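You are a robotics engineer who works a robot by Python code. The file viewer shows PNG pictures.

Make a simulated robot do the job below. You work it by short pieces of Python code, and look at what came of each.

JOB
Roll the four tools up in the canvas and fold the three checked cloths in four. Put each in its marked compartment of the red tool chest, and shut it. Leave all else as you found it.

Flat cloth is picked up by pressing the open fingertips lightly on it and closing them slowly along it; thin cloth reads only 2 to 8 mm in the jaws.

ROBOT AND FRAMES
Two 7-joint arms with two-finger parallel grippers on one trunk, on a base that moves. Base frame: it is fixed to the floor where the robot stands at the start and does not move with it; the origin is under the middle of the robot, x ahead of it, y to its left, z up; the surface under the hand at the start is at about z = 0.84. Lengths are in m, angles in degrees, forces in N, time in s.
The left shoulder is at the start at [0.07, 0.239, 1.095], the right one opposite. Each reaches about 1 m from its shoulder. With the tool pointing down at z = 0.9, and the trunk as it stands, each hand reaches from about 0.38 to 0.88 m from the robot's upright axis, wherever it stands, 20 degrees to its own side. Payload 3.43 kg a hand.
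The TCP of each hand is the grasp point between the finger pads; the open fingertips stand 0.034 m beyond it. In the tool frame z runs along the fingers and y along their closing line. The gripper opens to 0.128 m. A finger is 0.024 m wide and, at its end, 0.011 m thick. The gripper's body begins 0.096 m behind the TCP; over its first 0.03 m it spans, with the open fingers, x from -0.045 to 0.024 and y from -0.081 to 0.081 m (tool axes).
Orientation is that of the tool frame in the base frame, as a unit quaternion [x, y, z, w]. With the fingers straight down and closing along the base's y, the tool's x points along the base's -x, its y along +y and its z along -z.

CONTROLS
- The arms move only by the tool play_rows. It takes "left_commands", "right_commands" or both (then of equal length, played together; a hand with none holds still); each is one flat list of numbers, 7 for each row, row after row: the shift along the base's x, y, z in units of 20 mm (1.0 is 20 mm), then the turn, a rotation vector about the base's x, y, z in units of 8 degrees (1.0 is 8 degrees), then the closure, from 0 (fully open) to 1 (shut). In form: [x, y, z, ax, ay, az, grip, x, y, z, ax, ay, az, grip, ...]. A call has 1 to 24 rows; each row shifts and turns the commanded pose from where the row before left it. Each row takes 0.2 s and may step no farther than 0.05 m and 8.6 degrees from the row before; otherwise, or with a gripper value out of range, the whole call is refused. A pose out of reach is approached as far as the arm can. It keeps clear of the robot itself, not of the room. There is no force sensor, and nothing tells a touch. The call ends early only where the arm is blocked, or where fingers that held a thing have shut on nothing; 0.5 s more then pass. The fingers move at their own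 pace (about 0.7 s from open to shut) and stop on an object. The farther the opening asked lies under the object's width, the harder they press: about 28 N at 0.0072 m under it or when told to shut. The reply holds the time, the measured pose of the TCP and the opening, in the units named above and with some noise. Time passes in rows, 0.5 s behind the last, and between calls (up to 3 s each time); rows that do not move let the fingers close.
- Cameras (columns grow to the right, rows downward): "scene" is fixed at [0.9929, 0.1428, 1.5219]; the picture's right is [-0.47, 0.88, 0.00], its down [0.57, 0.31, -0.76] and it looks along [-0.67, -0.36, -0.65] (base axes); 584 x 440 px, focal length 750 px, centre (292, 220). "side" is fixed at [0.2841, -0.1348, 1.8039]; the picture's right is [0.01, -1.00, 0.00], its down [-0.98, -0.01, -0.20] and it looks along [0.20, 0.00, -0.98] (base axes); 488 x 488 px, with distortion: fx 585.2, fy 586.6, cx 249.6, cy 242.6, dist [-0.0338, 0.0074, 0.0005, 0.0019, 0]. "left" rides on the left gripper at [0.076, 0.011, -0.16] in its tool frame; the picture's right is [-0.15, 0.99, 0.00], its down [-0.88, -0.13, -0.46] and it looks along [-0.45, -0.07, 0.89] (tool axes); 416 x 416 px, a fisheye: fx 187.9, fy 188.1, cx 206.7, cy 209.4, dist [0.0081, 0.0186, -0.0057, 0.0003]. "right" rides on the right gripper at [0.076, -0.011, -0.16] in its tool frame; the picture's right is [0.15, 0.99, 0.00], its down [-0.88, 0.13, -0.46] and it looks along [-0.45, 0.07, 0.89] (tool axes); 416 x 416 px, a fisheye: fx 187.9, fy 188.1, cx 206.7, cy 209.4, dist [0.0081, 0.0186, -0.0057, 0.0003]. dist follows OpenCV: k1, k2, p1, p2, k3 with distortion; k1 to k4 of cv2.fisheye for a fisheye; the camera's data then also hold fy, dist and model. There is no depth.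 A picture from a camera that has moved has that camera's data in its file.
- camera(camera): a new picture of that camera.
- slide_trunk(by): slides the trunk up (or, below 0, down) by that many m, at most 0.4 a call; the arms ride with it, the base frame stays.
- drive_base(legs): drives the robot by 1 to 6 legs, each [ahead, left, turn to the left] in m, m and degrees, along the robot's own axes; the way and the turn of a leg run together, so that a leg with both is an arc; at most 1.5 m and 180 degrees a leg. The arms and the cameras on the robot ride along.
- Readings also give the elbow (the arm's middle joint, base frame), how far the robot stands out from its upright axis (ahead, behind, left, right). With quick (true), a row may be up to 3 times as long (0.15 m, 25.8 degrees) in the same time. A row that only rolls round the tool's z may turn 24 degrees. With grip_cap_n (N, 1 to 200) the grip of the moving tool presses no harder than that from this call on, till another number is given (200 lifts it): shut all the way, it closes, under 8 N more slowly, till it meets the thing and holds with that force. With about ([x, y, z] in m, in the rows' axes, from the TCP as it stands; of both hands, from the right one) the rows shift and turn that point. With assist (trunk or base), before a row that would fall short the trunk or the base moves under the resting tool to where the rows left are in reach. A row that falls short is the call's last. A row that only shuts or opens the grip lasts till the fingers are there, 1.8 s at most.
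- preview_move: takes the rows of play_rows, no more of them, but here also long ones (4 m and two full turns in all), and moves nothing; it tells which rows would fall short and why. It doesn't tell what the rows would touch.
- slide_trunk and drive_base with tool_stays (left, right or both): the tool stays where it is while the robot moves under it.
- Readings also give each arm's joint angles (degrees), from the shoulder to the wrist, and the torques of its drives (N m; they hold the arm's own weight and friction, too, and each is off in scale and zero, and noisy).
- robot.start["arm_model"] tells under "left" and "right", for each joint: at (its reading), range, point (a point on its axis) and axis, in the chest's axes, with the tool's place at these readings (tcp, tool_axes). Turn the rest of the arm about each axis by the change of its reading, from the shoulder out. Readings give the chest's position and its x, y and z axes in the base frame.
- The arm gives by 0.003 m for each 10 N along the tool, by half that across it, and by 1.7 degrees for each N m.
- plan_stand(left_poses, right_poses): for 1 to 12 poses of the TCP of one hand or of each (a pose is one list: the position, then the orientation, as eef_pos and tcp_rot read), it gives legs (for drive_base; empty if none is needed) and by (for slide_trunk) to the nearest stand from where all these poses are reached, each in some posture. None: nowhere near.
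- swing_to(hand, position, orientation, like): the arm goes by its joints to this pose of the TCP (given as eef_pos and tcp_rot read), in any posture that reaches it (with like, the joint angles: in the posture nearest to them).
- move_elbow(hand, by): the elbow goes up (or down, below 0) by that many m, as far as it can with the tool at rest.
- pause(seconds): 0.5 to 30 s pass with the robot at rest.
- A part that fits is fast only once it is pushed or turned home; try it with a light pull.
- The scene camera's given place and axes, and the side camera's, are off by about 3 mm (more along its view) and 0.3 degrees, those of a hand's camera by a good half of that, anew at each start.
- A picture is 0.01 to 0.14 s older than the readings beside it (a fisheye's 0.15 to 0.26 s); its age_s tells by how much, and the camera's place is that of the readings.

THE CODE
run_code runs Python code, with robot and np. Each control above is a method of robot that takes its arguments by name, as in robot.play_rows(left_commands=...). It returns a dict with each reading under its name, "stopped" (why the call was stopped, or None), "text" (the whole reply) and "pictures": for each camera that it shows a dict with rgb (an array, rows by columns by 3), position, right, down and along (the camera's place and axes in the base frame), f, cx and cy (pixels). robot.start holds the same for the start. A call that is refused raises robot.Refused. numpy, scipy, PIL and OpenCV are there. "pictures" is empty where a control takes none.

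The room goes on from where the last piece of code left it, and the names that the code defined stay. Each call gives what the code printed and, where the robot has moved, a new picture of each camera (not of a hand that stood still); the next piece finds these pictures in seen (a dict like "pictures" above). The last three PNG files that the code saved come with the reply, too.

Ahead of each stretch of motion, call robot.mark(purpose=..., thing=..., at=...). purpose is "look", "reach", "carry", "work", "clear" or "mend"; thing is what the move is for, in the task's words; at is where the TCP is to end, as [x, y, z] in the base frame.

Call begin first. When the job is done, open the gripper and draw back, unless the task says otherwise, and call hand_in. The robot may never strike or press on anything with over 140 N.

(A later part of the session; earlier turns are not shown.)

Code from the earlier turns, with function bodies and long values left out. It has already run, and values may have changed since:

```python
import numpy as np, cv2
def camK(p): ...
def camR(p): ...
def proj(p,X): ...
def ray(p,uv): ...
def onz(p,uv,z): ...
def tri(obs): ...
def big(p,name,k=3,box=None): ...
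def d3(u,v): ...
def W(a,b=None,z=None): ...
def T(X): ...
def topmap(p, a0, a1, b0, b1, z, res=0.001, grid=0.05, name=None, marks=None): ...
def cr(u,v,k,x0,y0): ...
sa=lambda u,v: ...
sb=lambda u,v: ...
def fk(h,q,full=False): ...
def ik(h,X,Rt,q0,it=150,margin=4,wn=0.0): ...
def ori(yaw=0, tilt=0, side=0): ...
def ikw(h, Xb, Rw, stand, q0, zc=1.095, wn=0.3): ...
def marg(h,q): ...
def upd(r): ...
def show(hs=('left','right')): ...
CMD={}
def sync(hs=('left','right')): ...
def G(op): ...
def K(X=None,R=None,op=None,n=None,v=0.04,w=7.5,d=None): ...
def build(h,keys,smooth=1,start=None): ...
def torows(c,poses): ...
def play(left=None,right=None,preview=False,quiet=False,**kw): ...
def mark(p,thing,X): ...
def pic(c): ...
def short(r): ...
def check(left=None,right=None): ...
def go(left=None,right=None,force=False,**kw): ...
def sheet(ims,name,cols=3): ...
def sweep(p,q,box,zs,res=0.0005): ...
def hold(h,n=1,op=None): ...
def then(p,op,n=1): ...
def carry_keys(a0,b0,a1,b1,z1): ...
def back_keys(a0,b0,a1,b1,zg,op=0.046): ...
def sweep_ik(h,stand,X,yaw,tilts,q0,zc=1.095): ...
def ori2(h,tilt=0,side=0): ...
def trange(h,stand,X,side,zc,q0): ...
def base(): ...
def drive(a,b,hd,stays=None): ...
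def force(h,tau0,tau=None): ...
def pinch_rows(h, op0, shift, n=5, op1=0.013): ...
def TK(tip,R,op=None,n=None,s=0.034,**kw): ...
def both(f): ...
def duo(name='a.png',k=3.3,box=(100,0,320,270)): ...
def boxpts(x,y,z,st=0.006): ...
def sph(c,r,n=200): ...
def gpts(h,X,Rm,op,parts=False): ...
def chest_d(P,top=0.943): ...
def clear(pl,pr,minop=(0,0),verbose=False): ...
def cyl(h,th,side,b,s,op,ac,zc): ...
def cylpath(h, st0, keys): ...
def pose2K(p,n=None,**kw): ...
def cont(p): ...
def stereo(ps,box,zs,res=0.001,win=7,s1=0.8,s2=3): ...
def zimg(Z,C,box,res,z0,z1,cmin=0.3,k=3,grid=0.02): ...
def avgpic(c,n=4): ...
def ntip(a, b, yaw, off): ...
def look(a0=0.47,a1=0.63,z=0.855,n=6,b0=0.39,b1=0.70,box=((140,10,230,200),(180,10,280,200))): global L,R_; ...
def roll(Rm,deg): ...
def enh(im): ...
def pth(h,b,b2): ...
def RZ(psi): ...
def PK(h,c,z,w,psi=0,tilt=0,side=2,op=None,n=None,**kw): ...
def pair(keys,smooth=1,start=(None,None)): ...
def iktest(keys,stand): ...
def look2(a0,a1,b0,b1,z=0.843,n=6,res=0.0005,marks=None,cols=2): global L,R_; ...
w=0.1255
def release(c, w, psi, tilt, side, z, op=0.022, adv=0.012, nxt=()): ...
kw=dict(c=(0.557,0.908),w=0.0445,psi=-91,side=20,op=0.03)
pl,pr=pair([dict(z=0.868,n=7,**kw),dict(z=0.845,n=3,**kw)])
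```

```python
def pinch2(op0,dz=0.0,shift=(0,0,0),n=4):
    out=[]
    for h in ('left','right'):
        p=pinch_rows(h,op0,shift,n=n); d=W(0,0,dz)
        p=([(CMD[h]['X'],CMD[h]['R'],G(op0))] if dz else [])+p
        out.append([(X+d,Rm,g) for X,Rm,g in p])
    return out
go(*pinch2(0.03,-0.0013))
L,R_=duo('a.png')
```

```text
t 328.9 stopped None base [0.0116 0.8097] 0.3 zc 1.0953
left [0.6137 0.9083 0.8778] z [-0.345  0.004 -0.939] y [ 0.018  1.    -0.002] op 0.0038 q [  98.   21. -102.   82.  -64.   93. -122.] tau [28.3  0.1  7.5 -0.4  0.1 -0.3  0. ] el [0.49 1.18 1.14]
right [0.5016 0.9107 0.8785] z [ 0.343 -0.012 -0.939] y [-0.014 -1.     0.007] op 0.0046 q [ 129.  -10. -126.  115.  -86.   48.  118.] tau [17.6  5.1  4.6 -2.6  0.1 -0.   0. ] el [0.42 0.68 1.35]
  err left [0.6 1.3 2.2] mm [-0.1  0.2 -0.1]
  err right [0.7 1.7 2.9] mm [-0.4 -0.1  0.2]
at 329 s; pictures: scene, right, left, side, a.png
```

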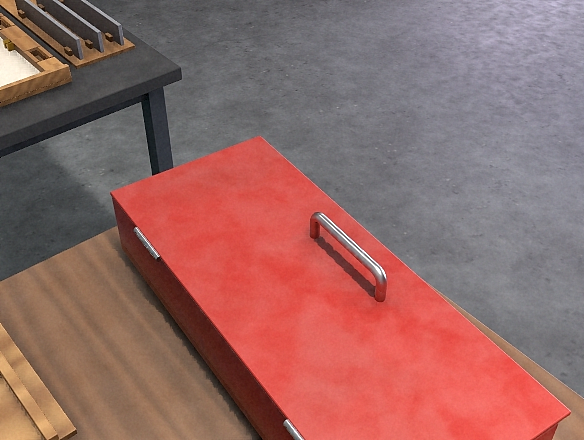

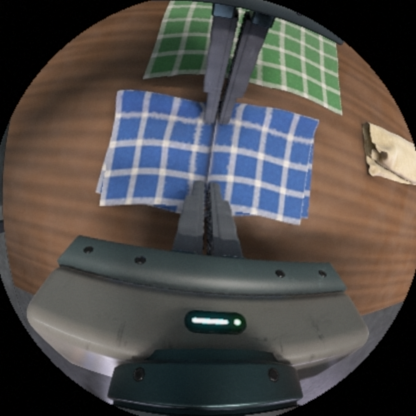

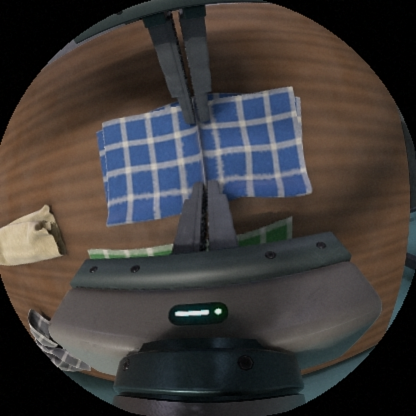

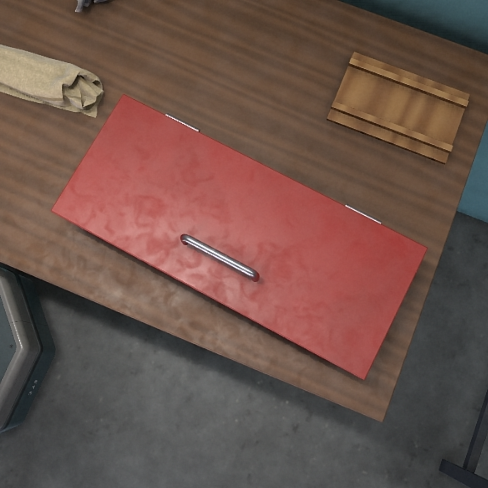

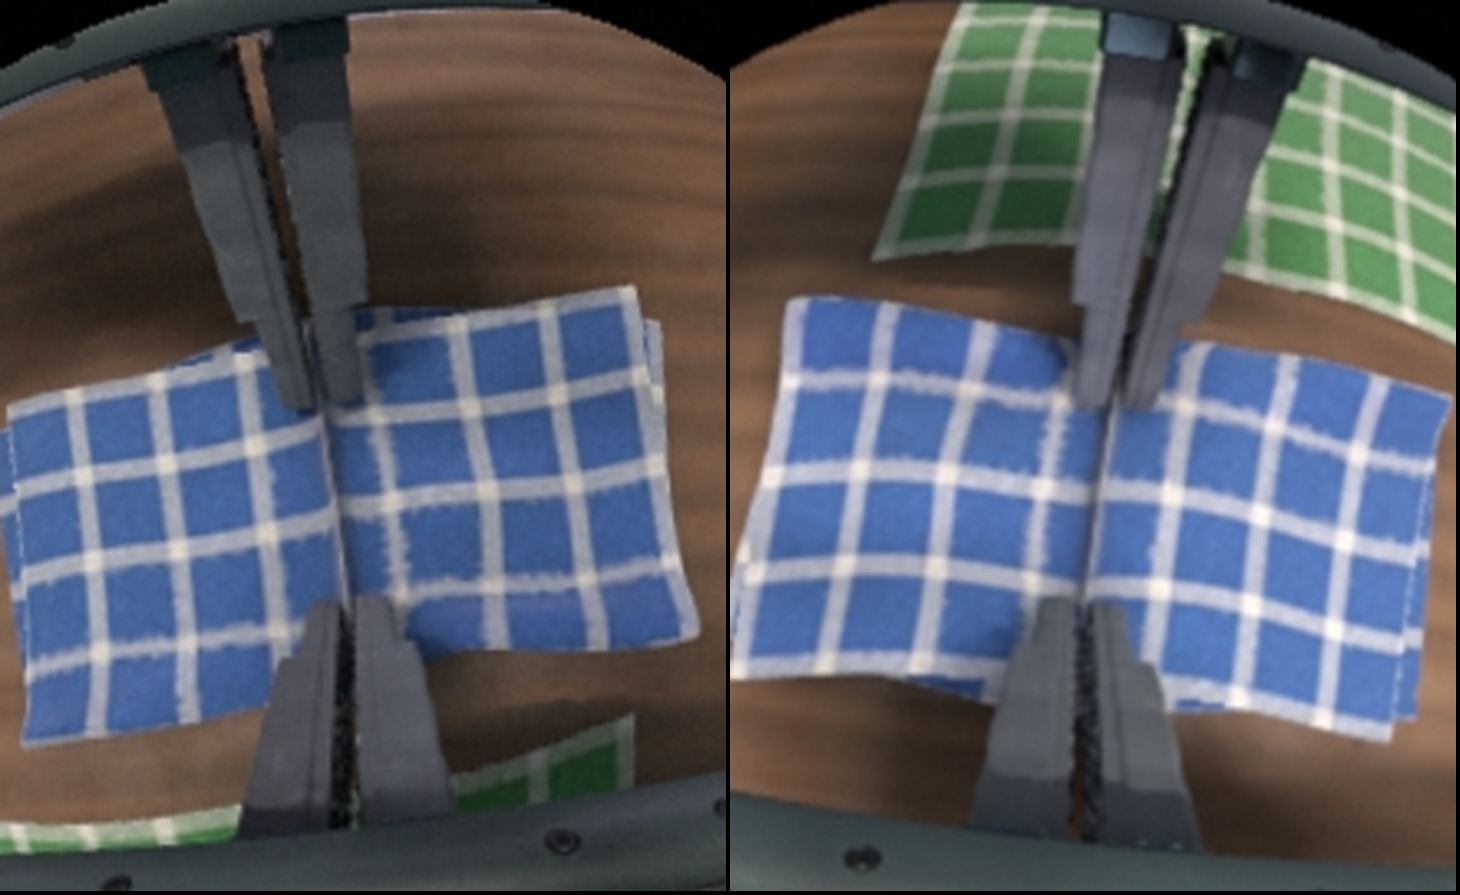

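```python
mark('work','blue checked cloth, second fold',(0.53,0.52,0.886))
k=dict(w=0.0445,side=20)
A=pair([dict(c=(0.557,0.908),z=0.90,psi=-91,n=4,**k)])
go(*A)
L,R_=duo('a.png')
```

```text
t 330.6 stopped None base [0.0116 0.8097] 0.3 zc 1.0948
left [0.6138 0.9085 0.9326] z [-0.349  0.002 -0.937] y [ 0.018  1.    -0.005] op 0.0021 q [ 102.   21. -100.   81.  -61.   97. -122.] tau [30.5  0.8  9.8 -0.9  0.4  0.3 -0. ] el [0.49 1.18 1.17]
right [0.5014 0.9113 0.933 ] z [ 0.341 -0.012 -0.94 ] y [-0.014 -1.     0.008] op 0.0023 q [ 131.   -5. -119.  114.  -81.   55.  112.] tau [20.2  5.6  6.1 -3.7 -0.1  0.3  0.1] el [0.42 0.64 1.36]
  err left [0.7 1.5 0.7] mm [-0.3  0.4 -0. ]
  err right [0.6 2.3 1.1] mm [-0.4  0.1  0.2]
at 331 s; pictures: scene, right, left, side, a.png
```

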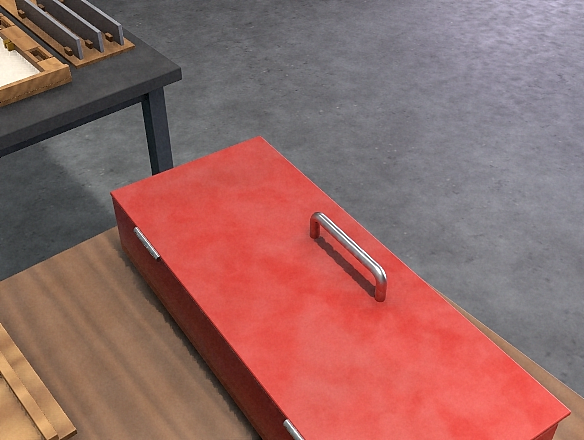

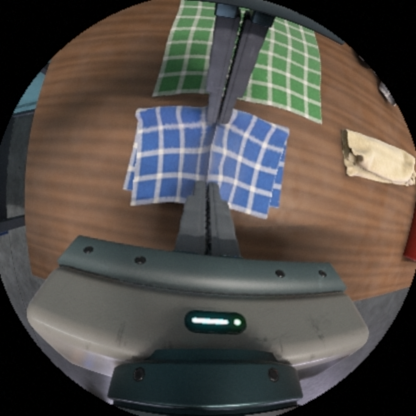

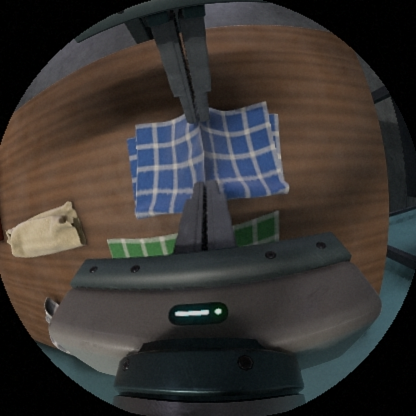

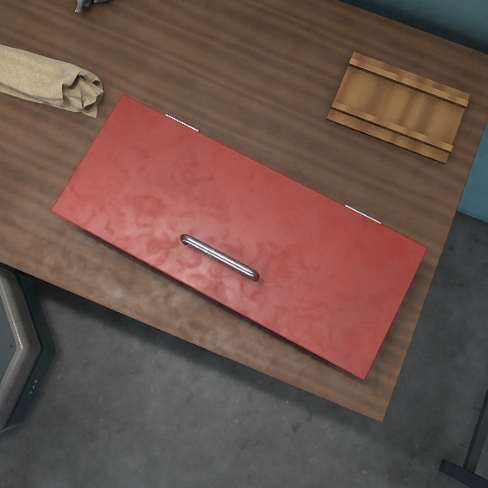

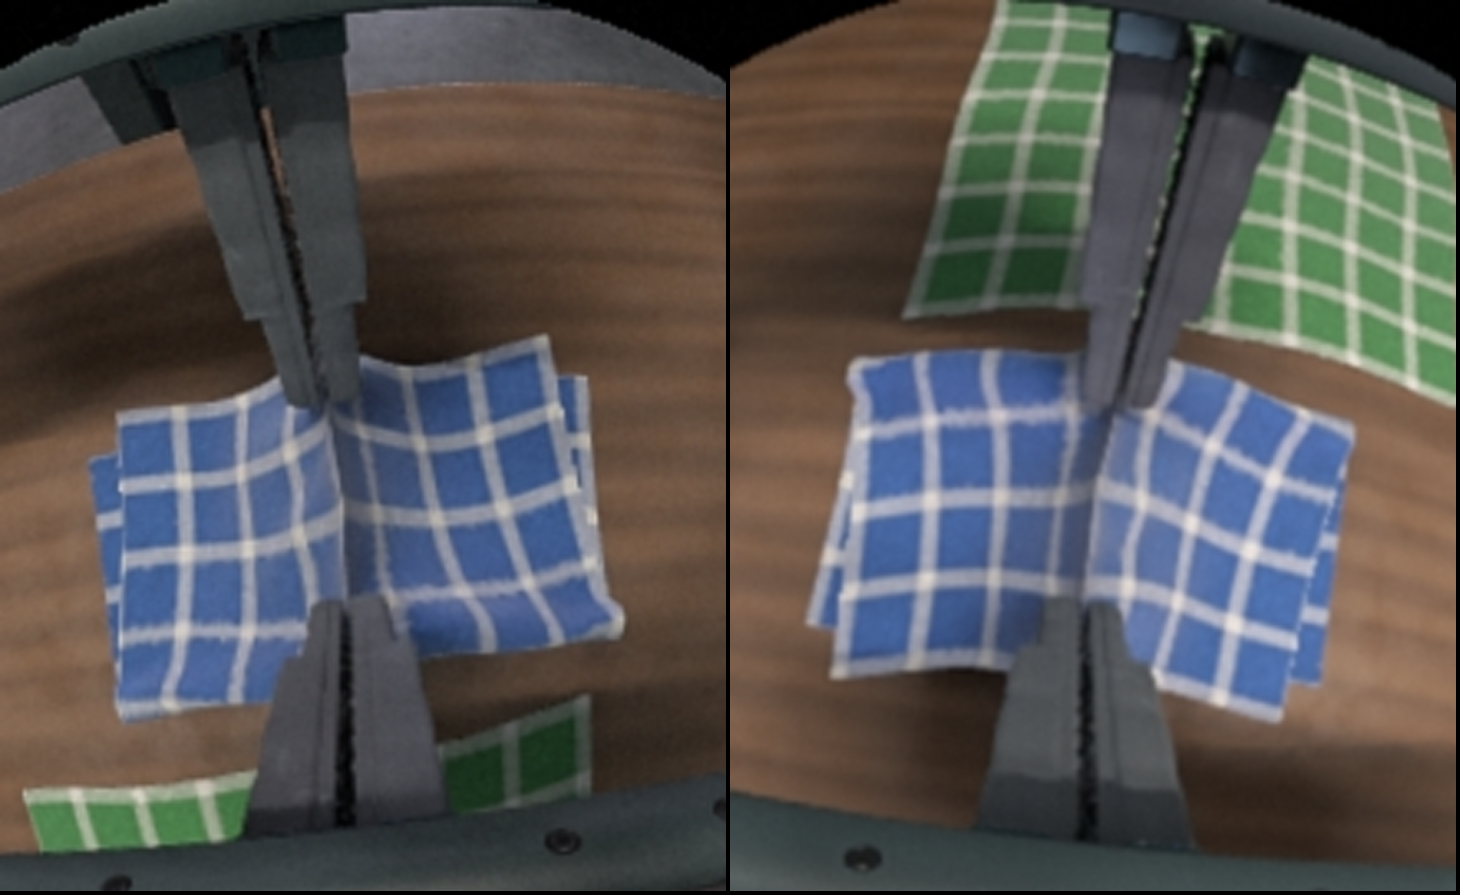

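```python
mark('mend','blue checked cloth',(0.61,0.905,0.93))
k=dict(w=0.0445,side=20,c=(0.557,0.908),psi=-91)
a=pair([dict(z=0.872,n=2,**k),dict(z=0.872,n=2,op=0.028,**k)],smooth=0)
b=pair([dict(z=0.905,n=2,**k),dict(c=(0.605,0.905),z=0.91,w=0.108,psi=0,side=4,op=0.022,n=12)],start=(cont(a[0]),cont(a[1])))
pl,pr=a[0]+b[0],a[1]+b[1]
clear(pl,pr); go(pl,pr)
look2(0.44,0.68,0.73,1.07,cols=1)
```

```text
rows 19 min mm [finger-finger, body, ltip, rtip, lbody, rbody, chest] [ 56.   0.  28.  28. 139. 139. 414.] at [ 8  9  1  1  1  1 18]
t 340.0 stopped None base [0.0116 0.8097] 0.3 zc 1.0954
left [0.6061 1.0166 0.9444] z [-0.    -0.072 -0.997] y [-1.     0.002  0.   ] op 0.022 q [ 116.   39. -114.  105.  -70.   75.  -31.] tau [24.8 -3.4  9.6 -2.3 -0.1 -0.2  0. ] el [0.4  1.3  1.24]
right [0.6057 0.7964 0.9451] z [-0.002  0.069 -0.998] y [ 1.    -0.    -0.002] op 0.0222 q [ 113.   18. -110.   96.  -68.   73.  -18.] tau [25.  -0.5  9.  -2.7  0.1 -0.   0.1] el [0.47 0.47 1.25]
  err left [1.1 1.2 0.5] mm [-0.1  0.  -0.1]
  err right [0.7 1.8 1.2] mm [-0.1  0.1 -0. ]
at 340 s; pictures: scene, right, left, side, a.png
```

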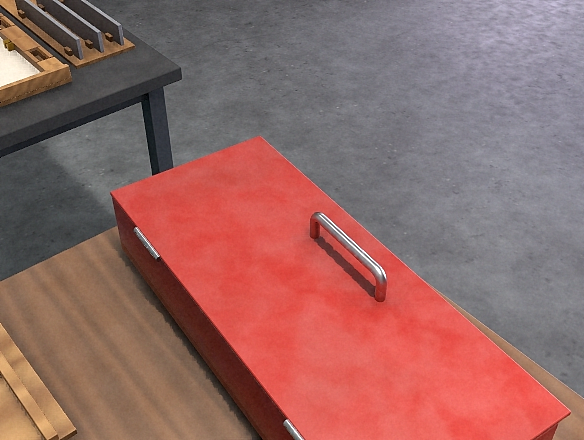

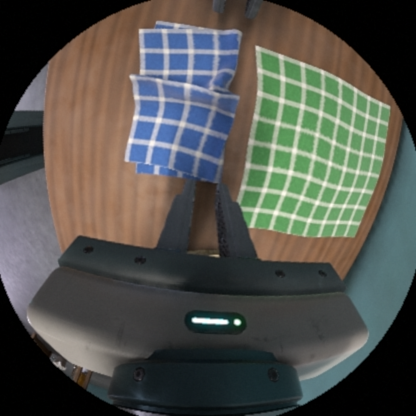

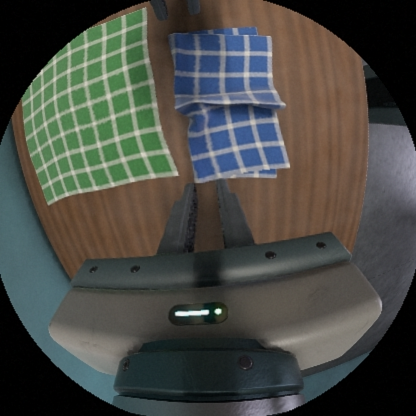

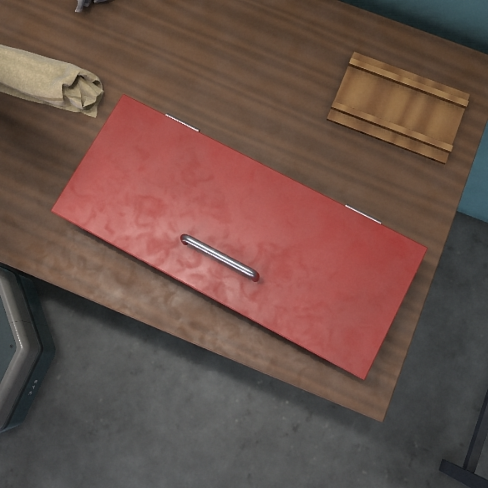

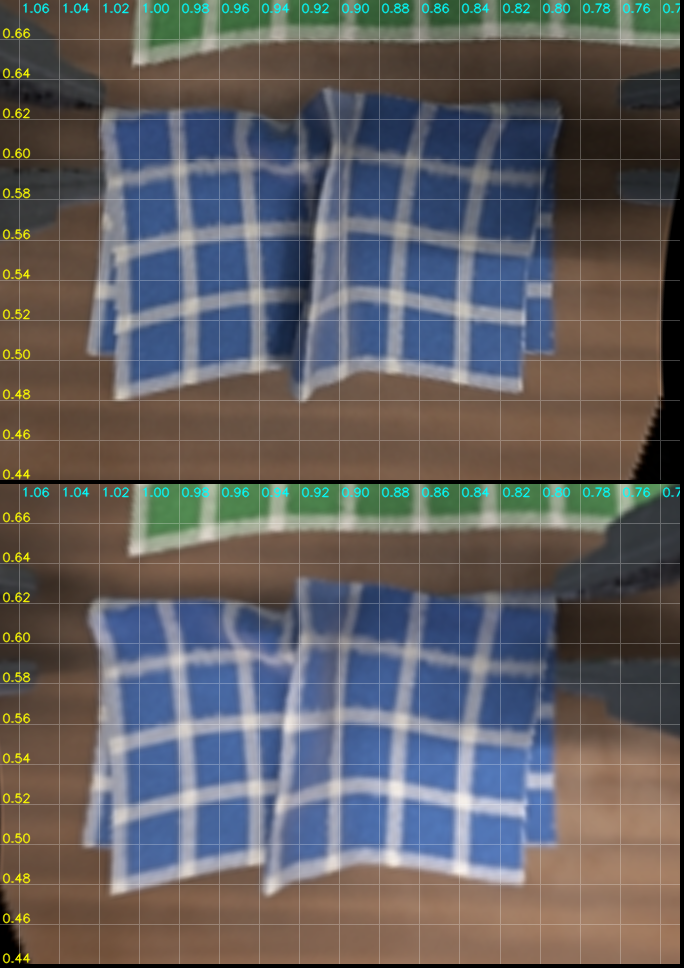

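```python
PS=dict(c=np.array([0.605,0.905]),z=0.91,w=0.108,psi=0,tilt=0,side=4,op=0.022)
def pairp(keys,smooth=1,st=None,start=(None,None)):
    # interpolates the pair's parameters row by row; returns (left,right),last state
    st=dict(st or PS); rows=[]
    for k in keys:
        k=dict(k); n=k.pop('n'); s1=dict(st,**k); s1['c']=np.array(s1['c'],float)
        for i in range(1,n+1):
            cur={q:st[q]+(s1[q]-st[q])*i/n for q in st}
            if s1['op']==0 or st['op']==0: cur['op']=s1['op'] if s1['op']==0 else 0.004+(s1['op']-0.004)*i/n
            rows.append(dict(cur,n=1))
        st=s1
    return pair(rows,smooth,start),st
def clr(pl,pr,mb=8,mf=10):
    import io,contextlib,re
    f=io.StringIO()
    with contextlib.redirect_stdout(f): clear(pl,pr)
    t=f.getvalue(); print(t.strip()); v=[float(x) for x in re.findall(r'\] \[([^\]]*)\]',t)[0].split()]
    assert v[0]>=mf and v[1]>=mb and v[6]>=8, 'too close'
def pgo(keys,smooth=1,**kw):
    global PS
    (pl,pr),st=pairp(keys,smooth); clr(pl,pr); r=go(pl,pr,**kw); PS=st; return r
def ppinch(dz=0.0,shift=0.0,n=4):
    # shift along the pair's forward axis
    global PS
    p=np.radians(PS['psi']); u=np.array([np.cos(p),np.sin(p)])*shift
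    r=go(*pinch2(PS['op'],dz,(u[0],u[1],0),n)); PS=dict(PS,op=0,z=PS['z']+dz,c=PS['c']+u); return r
mark('mend','blue checked cloth',(0.616,0.905,0.875))
pgo([dict(c=(0.616,0.9045),z=0.865,w=0.099,side=6,op=0.028,psi=0.5,n=3),dict(z=0.8412,n=3)])
ppinch()
L,R_=duo('a.png')
```

```text
rows 7 min mm [finger-finger, body, ltip, rtip, lbody, rbody, chest] [174.  23.  -0.  -0. 126. 126. 408.] at [3 3 6 6 6 6 6]
t 341.8 stopped None base [0.0116 0.8097] 0.3 zc 1.0953
left [0.6162 1.008  0.8772] z [-0.003 -0.109 -0.994] y [-1.    -0.006  0.004] op 0.0291 q [ 110.   39. -115.  104.  -75.   69.  -31.] tau [24.2 -2.4  7.8 -1.6 -0.  -0.3 -0. ] el [0.42 1.3  1.2 ]
right [0.6175 0.8036 0.8773] z [-0.     0.108 -0.994] y [1.    0.011 0.001] op 0.0293 q [ 108.   17. -112.   96.  -73.   66.  -18.] tau [24.8 -0.5  8.2 -2.2  0.1  0.  -0.1] el [0.49 0.48 1.21]
  err left [1.1 1.  2.2] mm [-0.2  0.2 -0.1]
  err right [0.6 1.7 2.3] mm [ 0.2 -0.1  0.1]
t 343.8 stopped None base [0.0116 0.8097] 0.3 zc 1.0952
left [0.6163 1.008  0.8774] z [-0.001 -0.105 -0.994] y [-1.    -0.009  0.002] op 0.0025 q [ 110.   39. -115.  104.  -75.   69.  -30.] tau [25.  -1.9  8.3 -2.2 -0.2 -0.   0. ] el [0.42 1.3  1.2 ]
right [0.6177 0.8034 0.8771] z [-0.002  0.105 -0.995] y [ 1.     0.011 -0.001] op 0.0025 q [ 107.   17. -112.   95.  -72.   66.  -19.] tau [24.8 -0.6  8.5 -2.   0.3  0.2 -0. ] el [0.49 0.48 1.21]
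  err left [1.2 0.9 2.4] mm [-0.   0.1  0. ]
  err right [0.8 1.5 2.1] mm [0.  0.1 0.1]
at 344 s; pictures: scene, right, left, side, a.png
```

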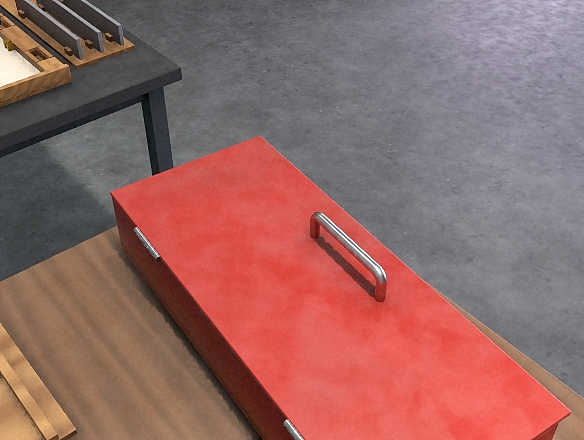

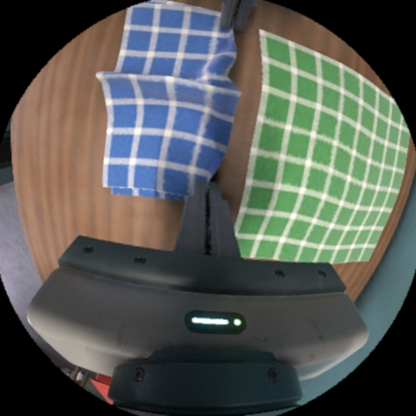

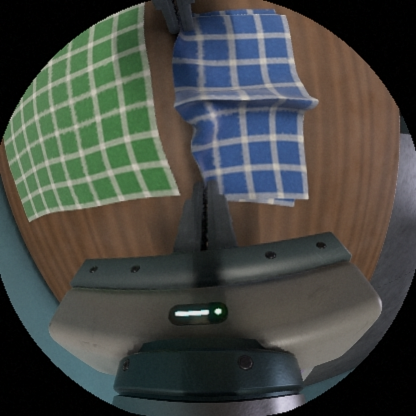

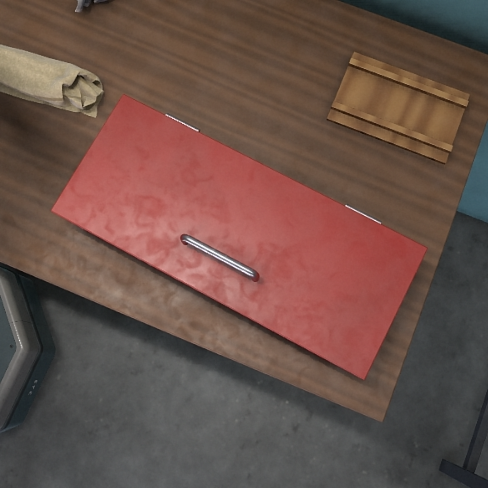

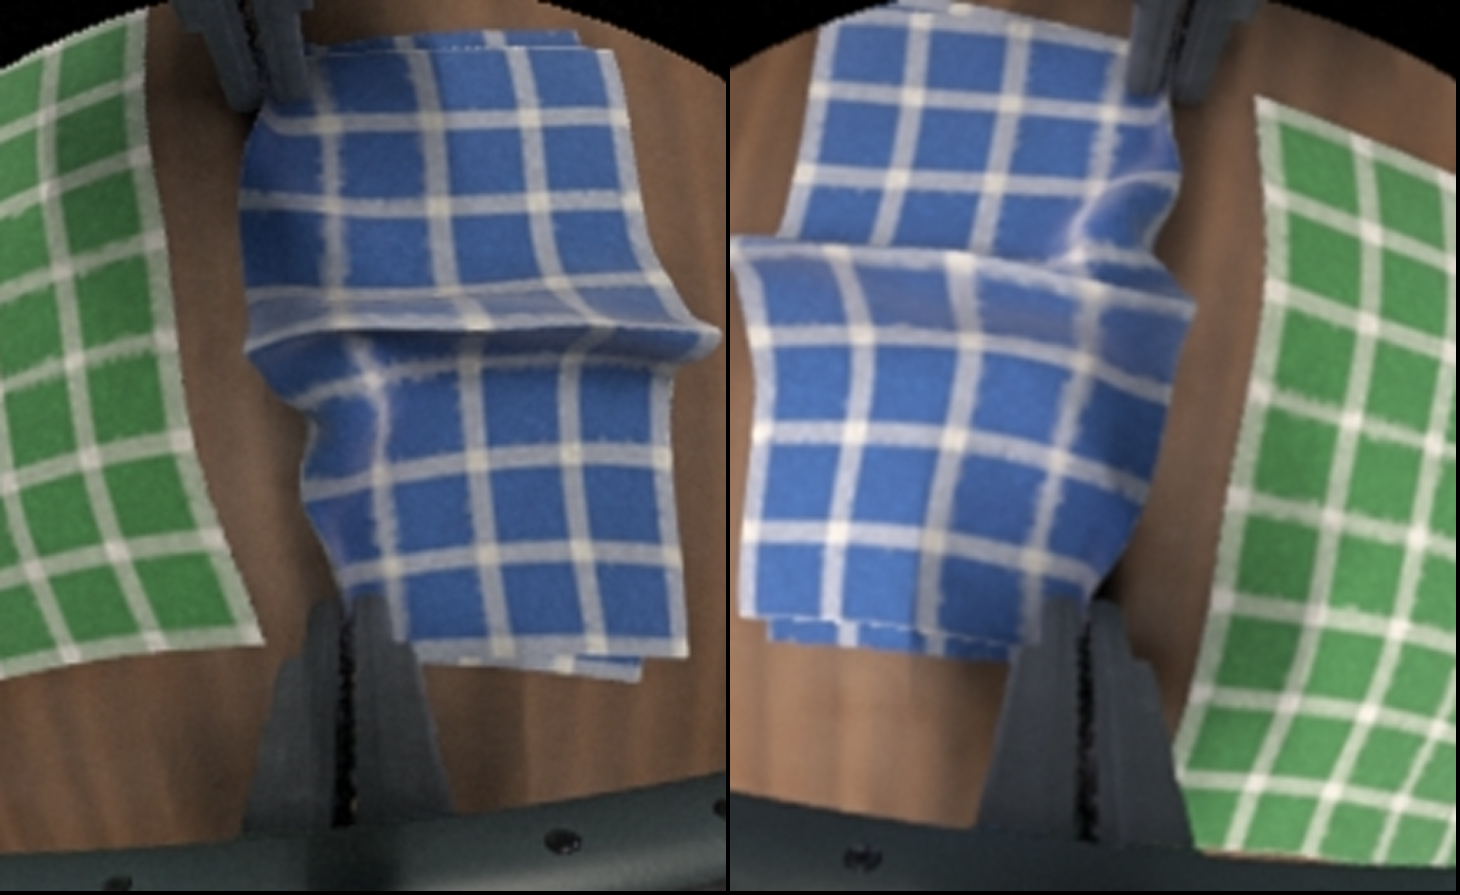

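```python
mark('mend','blue checked cloth',(0.485,0.85,0.888))
pgo([dict(c=(0.61,0.895),z=0.885,w=0.124,side=3,psi=0,n=3),dict(c=(0.628,0.86),z=0.992,side=2,n=5),dict(c=(0.632,0.85),n=2),dict(c=(0.607,0.85),z=0.967,tilt=4,n=2),dict(c=(0.48,0.85),z=0.853,tilt=10,n=7)])
look2(0.44,0.68,0.68,1.02,cols=1)
```

```text
rows 20 min mm [finger-finger, body, ltip, rtip, lbody, rbody, chest] [182.  27.   7.   7. 127. 127. 325.] at [ 0  0  0  0 19 19 19]
t 349.5 stopped None base [0.0116 0.8097] 0.3 zc 1.0941
left [0.4757 0.9768 0.8864] z [ 0.171 -0.039 -0.984] y [-0.985  0.001 -0.171] op 0.0025 q [ 118.   38. -119.  137.  -93.   65.    5.] tau [20.2 -1.1  7.8 -1.3 -0.2 -0.2 -0.1] el [0.4  1.3  1.25]
right [0.4753 0.7268 0.8875] z [ 0.174  0.037 -0.984] y [0.985 0.001 0.174] op 0.0025 q [ 118.   26. -117.  133.  -92.   64.   14.] tau [20.3 -2.1  7.3 -1.2  0.   0.2  0. ] el [0.44 0.41 1.26]
  err left [ 1.6  1.6 -0.1] mm [-0.2  0.1 -0.1]
  err right [1.2 1.9 1. ] mm [ 0.1 -0.   0.1]
at 350 s; pictures: scene, right, left, side, a.png
```

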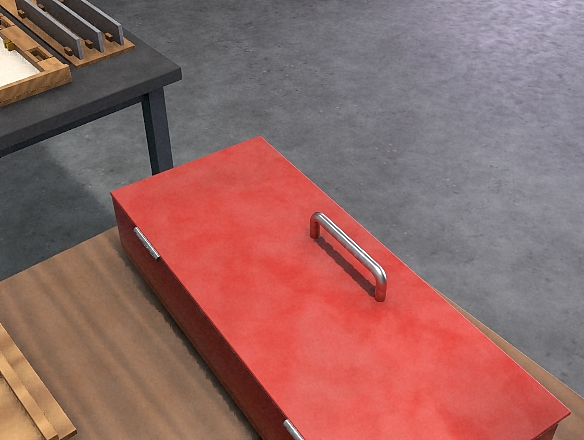

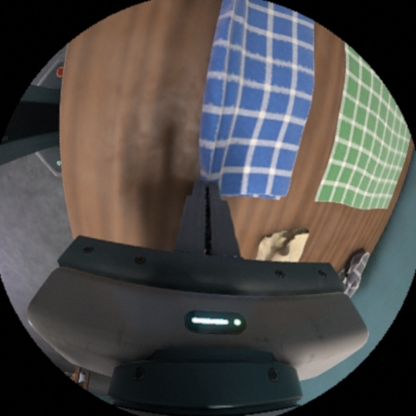

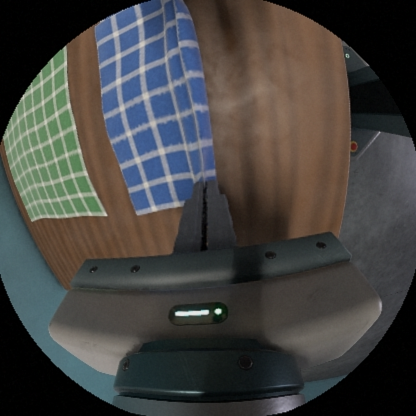

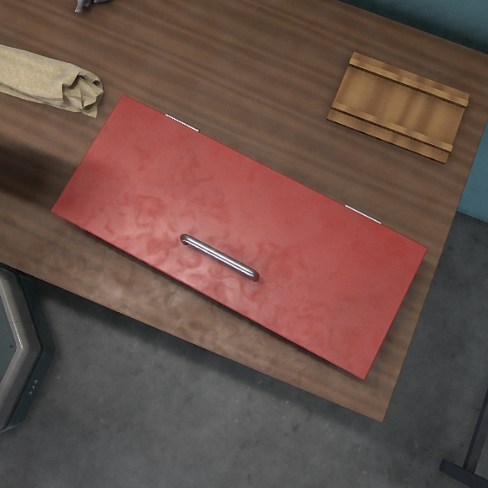

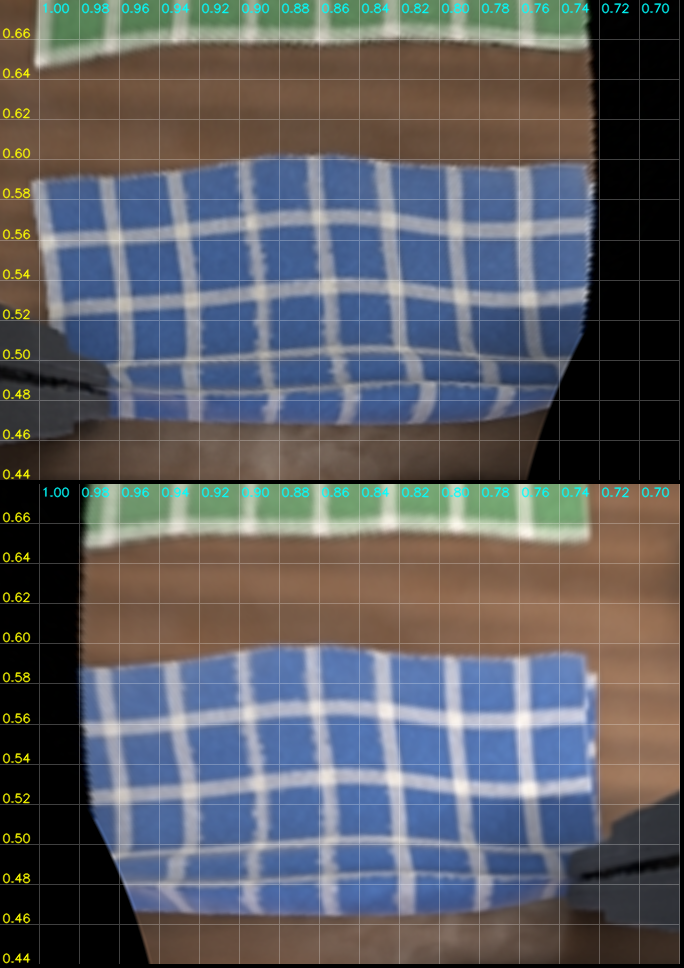

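```python
mark('mend','blue checked cloth',(0.62,0.87,0.886))
pgo([dict(c=(0.47,0.855),z=0.91,tilt=2,n=3),dict(c=(0.44,0.87),z=0.995,tilt=-6,n=4),dict(c=(0.436,0.87),tilt=-8,n=2),dict(c=(0.466,0.87),z=0.972,tilt=-12,n=2),dict(c=(0.608,0.87),z=0.855,tilt=-25,n=7)])
look2(0.42,0.68,0.70,1.04,cols=1)
```

```text
rows 19 min mm [finger-finger, body, ltip, rtip, lbody, rbody, chest] [224.  43.  10.  10. 100. 100. 327.] at [ 5  0 18 18 18 18  0]
t 353.9 stopped None base [0.0116 0.8097] 0.3 zc 1.0957
left [0.6234 0.9971 0.8862] z [-0.425 -0.032 -0.904] y [-0.905 -0.001  0.426] op 0.0025 q [ 105.   27. -116.   79.  -53.   91.  -46.] tau [29.7 -1.2  8.2 -1.7  0.3  0.3 -0.2] el [0.47 1.22 1.18]
right [0.6229 0.7471 0.8865] z [-0.421  0.034 -0.906] y [ 0.907  0.001 -0.421] op 0.0025 q [ 102.   16. -111.   74.  -53.   90.  -38.] tau [28.8 -0.9  8.1 -2.2  0.5  0.4 -0.1] el [0.5  0.49 1.17]
  err left [1.  1.9 0.4] mm [ 0.1  0.2 -0. ]
  err right [0.5 2.3 0.7] mm [-0.1 -0.1  0.1]
at 354 s; pictures: scene, right, left, side, a.png
```

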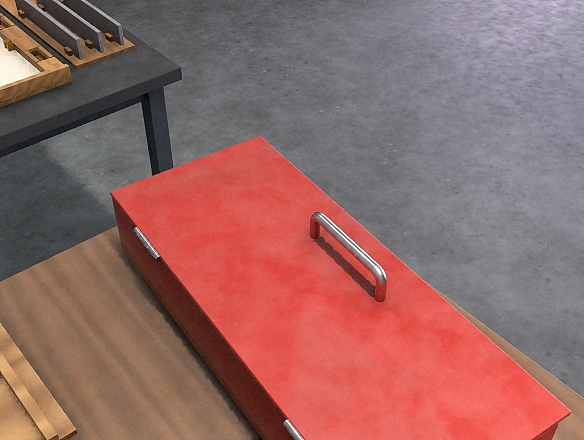

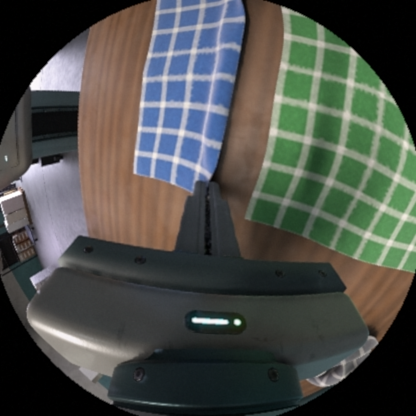

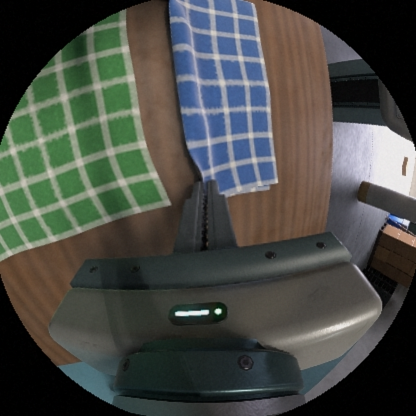

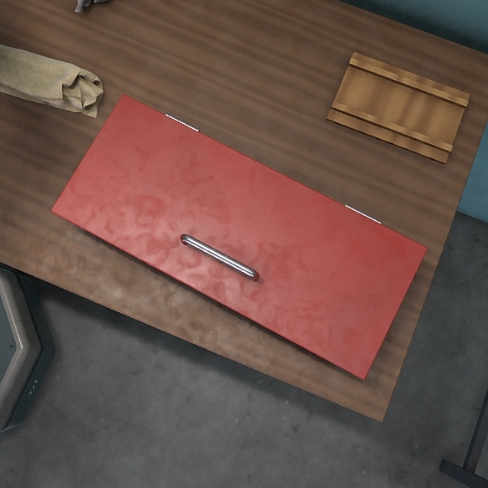

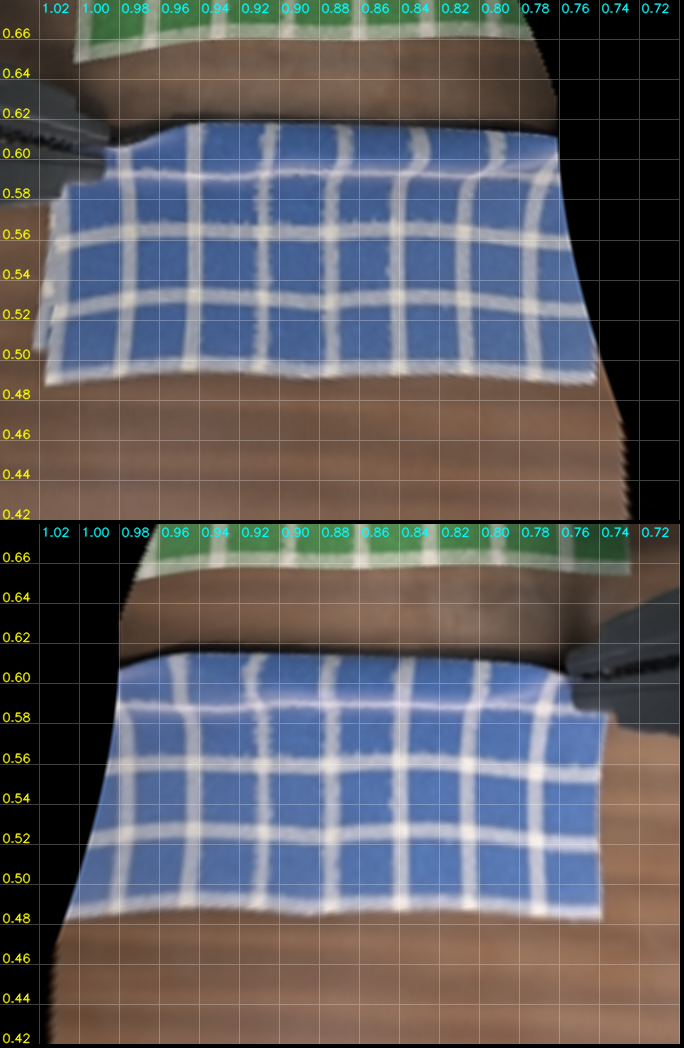

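```python
def prelease(nxt=(),op=0.022,adv=0.024,**kw):
    global PS
    p=np.radians(PS['psi']); u=np.array([np.cos(p),np.sin(p)])*(-np.sign(PS['tilt'])); c=PS['c']; z=PS['z']
    a,st=pairp([dict(c=c+u*0.003,op=op,n=3)],smooth=0)
    b,st=pairp([dict(c=c+u*adv,z=z+0.012,n=2),dict(c=c+u*(adv+0.01),z=z+0.04,n=1)]+list(nxt),st=st,start=(cont(a[0]),cont(a[1])))
    pl,pr=a[0]+b[0],a[1]+b[1]; clr(pl,pr); r=go(pl,pr,**kw); PS=st; return r
mark('mend','blue checked cloth',(0.555,0.875,0.93))
prelease([dict(c=(0.58,0.872),z=0.915,w=0.09,psi=-35,tilt=-8,side=12,op=0.03,n=5),dict(c=(0.545,0.875),z=0.90,w=0.056,psi=-90,tilt=0,side=20,n=8)])
look2(0.44,0.68,0.70,1.04,cols=1)
```

```text
rows 20 min mm [finger-finger, body, ltip, rtip, lbody, rbody, chest] [ 89.  43.   5.   5. 100. 100. 364.] at [19  4  2  2  0  0  0]
t 358.9 stopped None base [0.0116 0.8097] 0.3 zc 1.0948
left [0.614  0.8769 0.9323] z [-0.343 -0.    -0.939] y [ 0.002  1.    -0.001] op 0.0312 q [ 101.   18.  -99.   79.  -61.   96. -119.] tau [31.5  1.1  9.5 -2.7  0.2  0.2 -0.2] el [0.5  1.15 1.17]
right [0.4785 0.877  0.933 ] z [ 0.342 -0.001 -0.94 ] y [ 0.003 -1.     0.003] op 0.0295 q [ 138.   -5. -124.  122.  -81.   46.  114.] tau [18.3  5.9  4.6 -3.7 -0.2  0.3 -0. ] el [0.38 0.64 1.4 ]
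  err left [1.4 1.9 0.4] mm [-0.1  0.1 -0.1]
  err right [1.1 2.  1.1] mm [-0.1  0.   0.2]
at 359 s; pictures: scene, right, left, side, a.png
```

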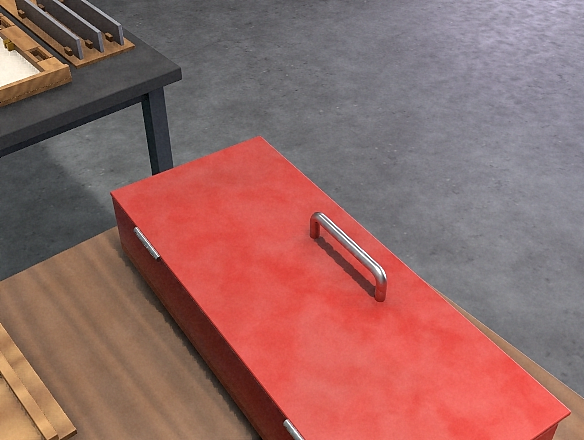

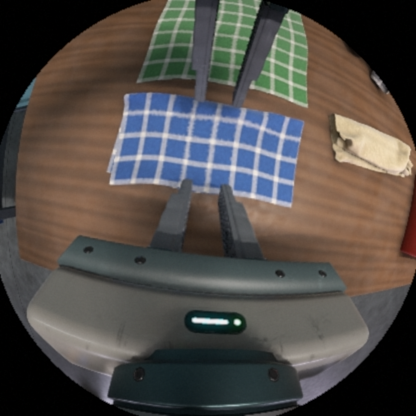

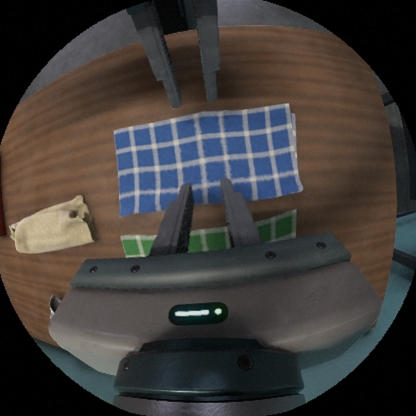

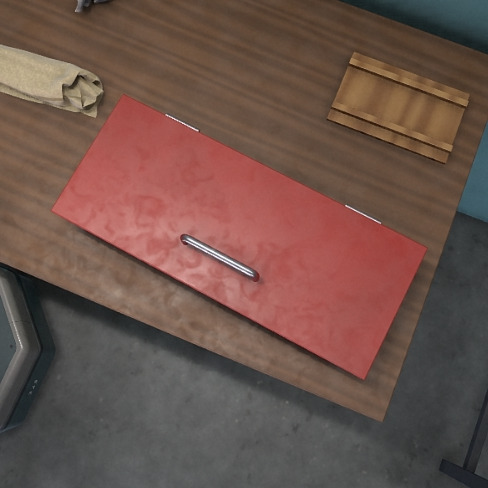

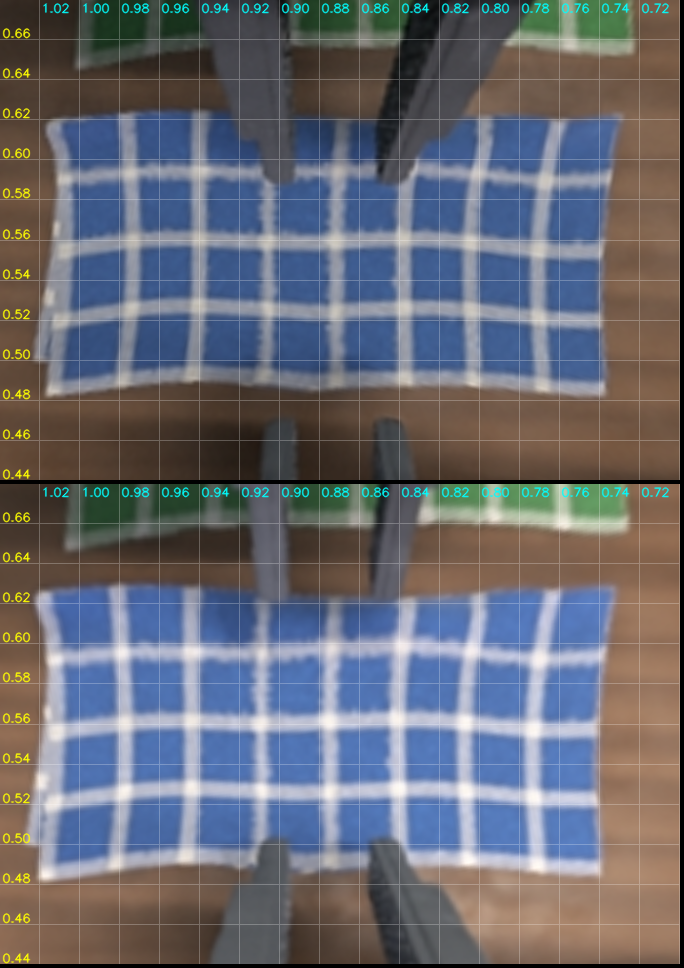

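```python
mark('mend','blue checked cloth, top layer',(0.624,0.876,0.877))
RL=RZ(-90)@ori2('left',0,20)
pl=build('left',[TK((0.586,0.876,0.862),RL,0.11,4),TK((0.584,0.876,0.8447),RL,0.11,3)])
pl+=build('left',[TK((0.612,0.876,0.8447),RL,0.11,5)],start=cont(pl))
pr=build('right',[TK((0.478,0.876,0.885),RZ(-90)@ori2('right',0,20),0.03,5)])
clr(pl,pr); go(pl,pr)
look2(0.44,0.68,0.70,1.04,cols=1)
```

```text
rows 14 min mm [finger-finger, body, ltip, rtip, lbody, rbody, chest] [ 88.  41.   1.  41. 111. 152. 449.] at [1 3 7 5 7 5 5]
t 362.2 stopped None base [0.0116 0.8097] 0.3 zc 1.0948
left [0.6247 0.8776 0.8777] z [-0.347  0.001 -0.938] y [0.001 1.    0.001] op 0.11 q [  97.   17. -101.   77.  -64.   93. -122.] tau [29.9  0.5  8.6 -1.5 -0.3 -0.3 -0.1] el [0.5  1.15 1.14]
right [0.4673 0.8781 0.9184] z [ 0.342 -0.001 -0.94 ] y [ 0.003 -1.     0.003] op 0.0295 q [ 137.   -7. -124.  124.  -84.   45.  119.] tau [18.   6.5  4.4 -3.4 -0.   0.4 -0. ] el [0.38 0.65 1.39]
  err left [1.1 1.6 1.1] mm [ 0.   0.3 -0. ]
  err right [0.9 2.1 1.5] mm [-0.1  0.   0.2]
at 362 s; pictures: scene, right, left, side, a.png
```

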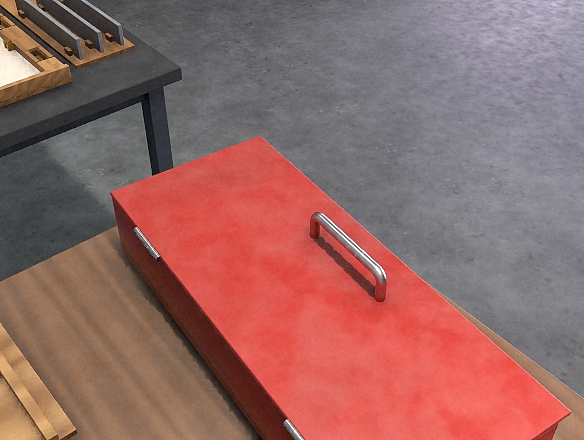

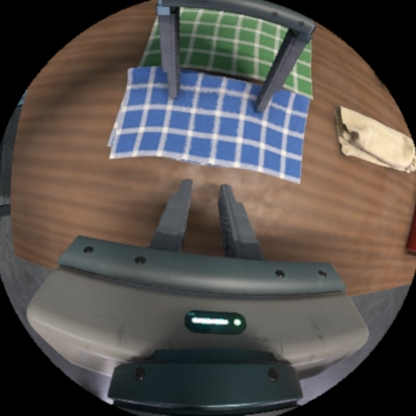

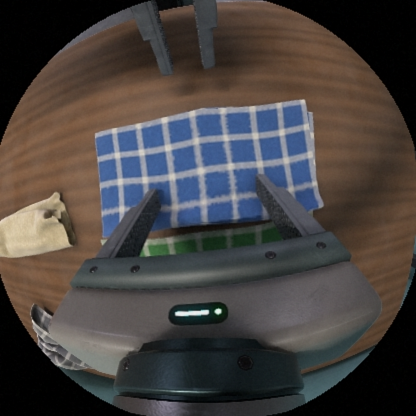

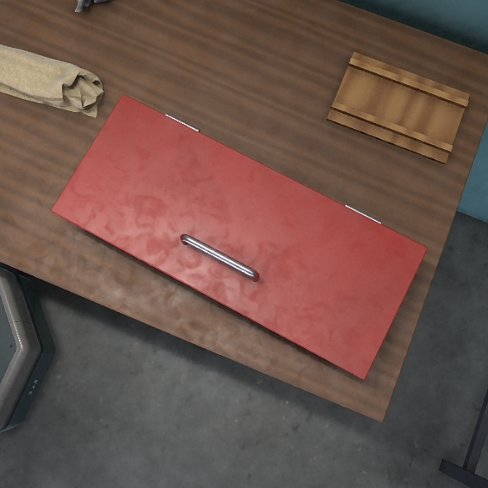

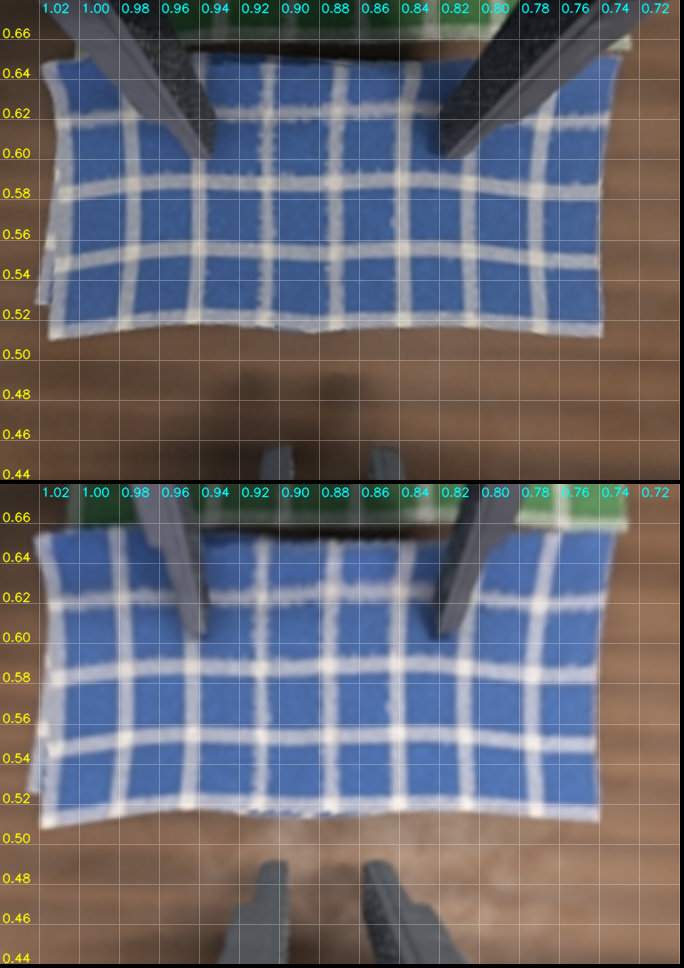

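```python
mark('mend','blue checked cloth, top layer',(0.535,0.877,0.876))
RR=RZ(-90)@ori2('right',0,31)
zc=0.8412+0.012*np.sin(np.radians(31))-0.0015
pr=build('right',[TK((0.532,0.877,0.865),RR,0.10,4),TK((0.534,0.877,zc),RR,0.10,3)])
pr+=build('right',[TK((0.556,0.877,zc),RR,0.10,5)],start=cont(pr))
pl=build('left',[K(d=(0,0,-0.001),n=1)])
clr(pl,pr); go(pl,pr)
look2(0.46,0.68,0.70,1.04,cols=1)
```

```text
rows 14 min mm [finger-finger, body, ltip, rtip, lbody, rbody, chest] [ 35.  31.  -0.  -0. 110.  94. 448.] at [13 13  1  7  1  7  7]
t 365.3 stopped None base [0.0116 0.8097] 0.3 zc 1.0944
left [0.6251 0.8775 0.8776] z [-0.345 -0.001 -0.939] y [ 0.     1.    -0.001] op 0.11 q [  97.   17. -101.   77.  -64.   93. -122.] tau [29.6  0.7  7.7 -1.4  0.1 -0.3 -0.1] el [0.5  1.15 1.14]
right [0.5376 0.879  0.8775] z [ 0.518  0.001 -0.856] y [ 0.002 -1.    -0.   ] op 0.1003 q [ 127.   -7. -127.  120. -106.   55.  130.] tau [17.9  4.8  3.4 -2.6 -0.   0.4 -0.1] el [0.44 0.65 1.33]
  err left [1.5 1.5 2. ] mm [-0.1  0.2 -0. ]
  err right [-0.9  2.   2.5] mm [ 0.  -0.2  0.1]
at 365 s; pictures: scene, right, side, a.png
```

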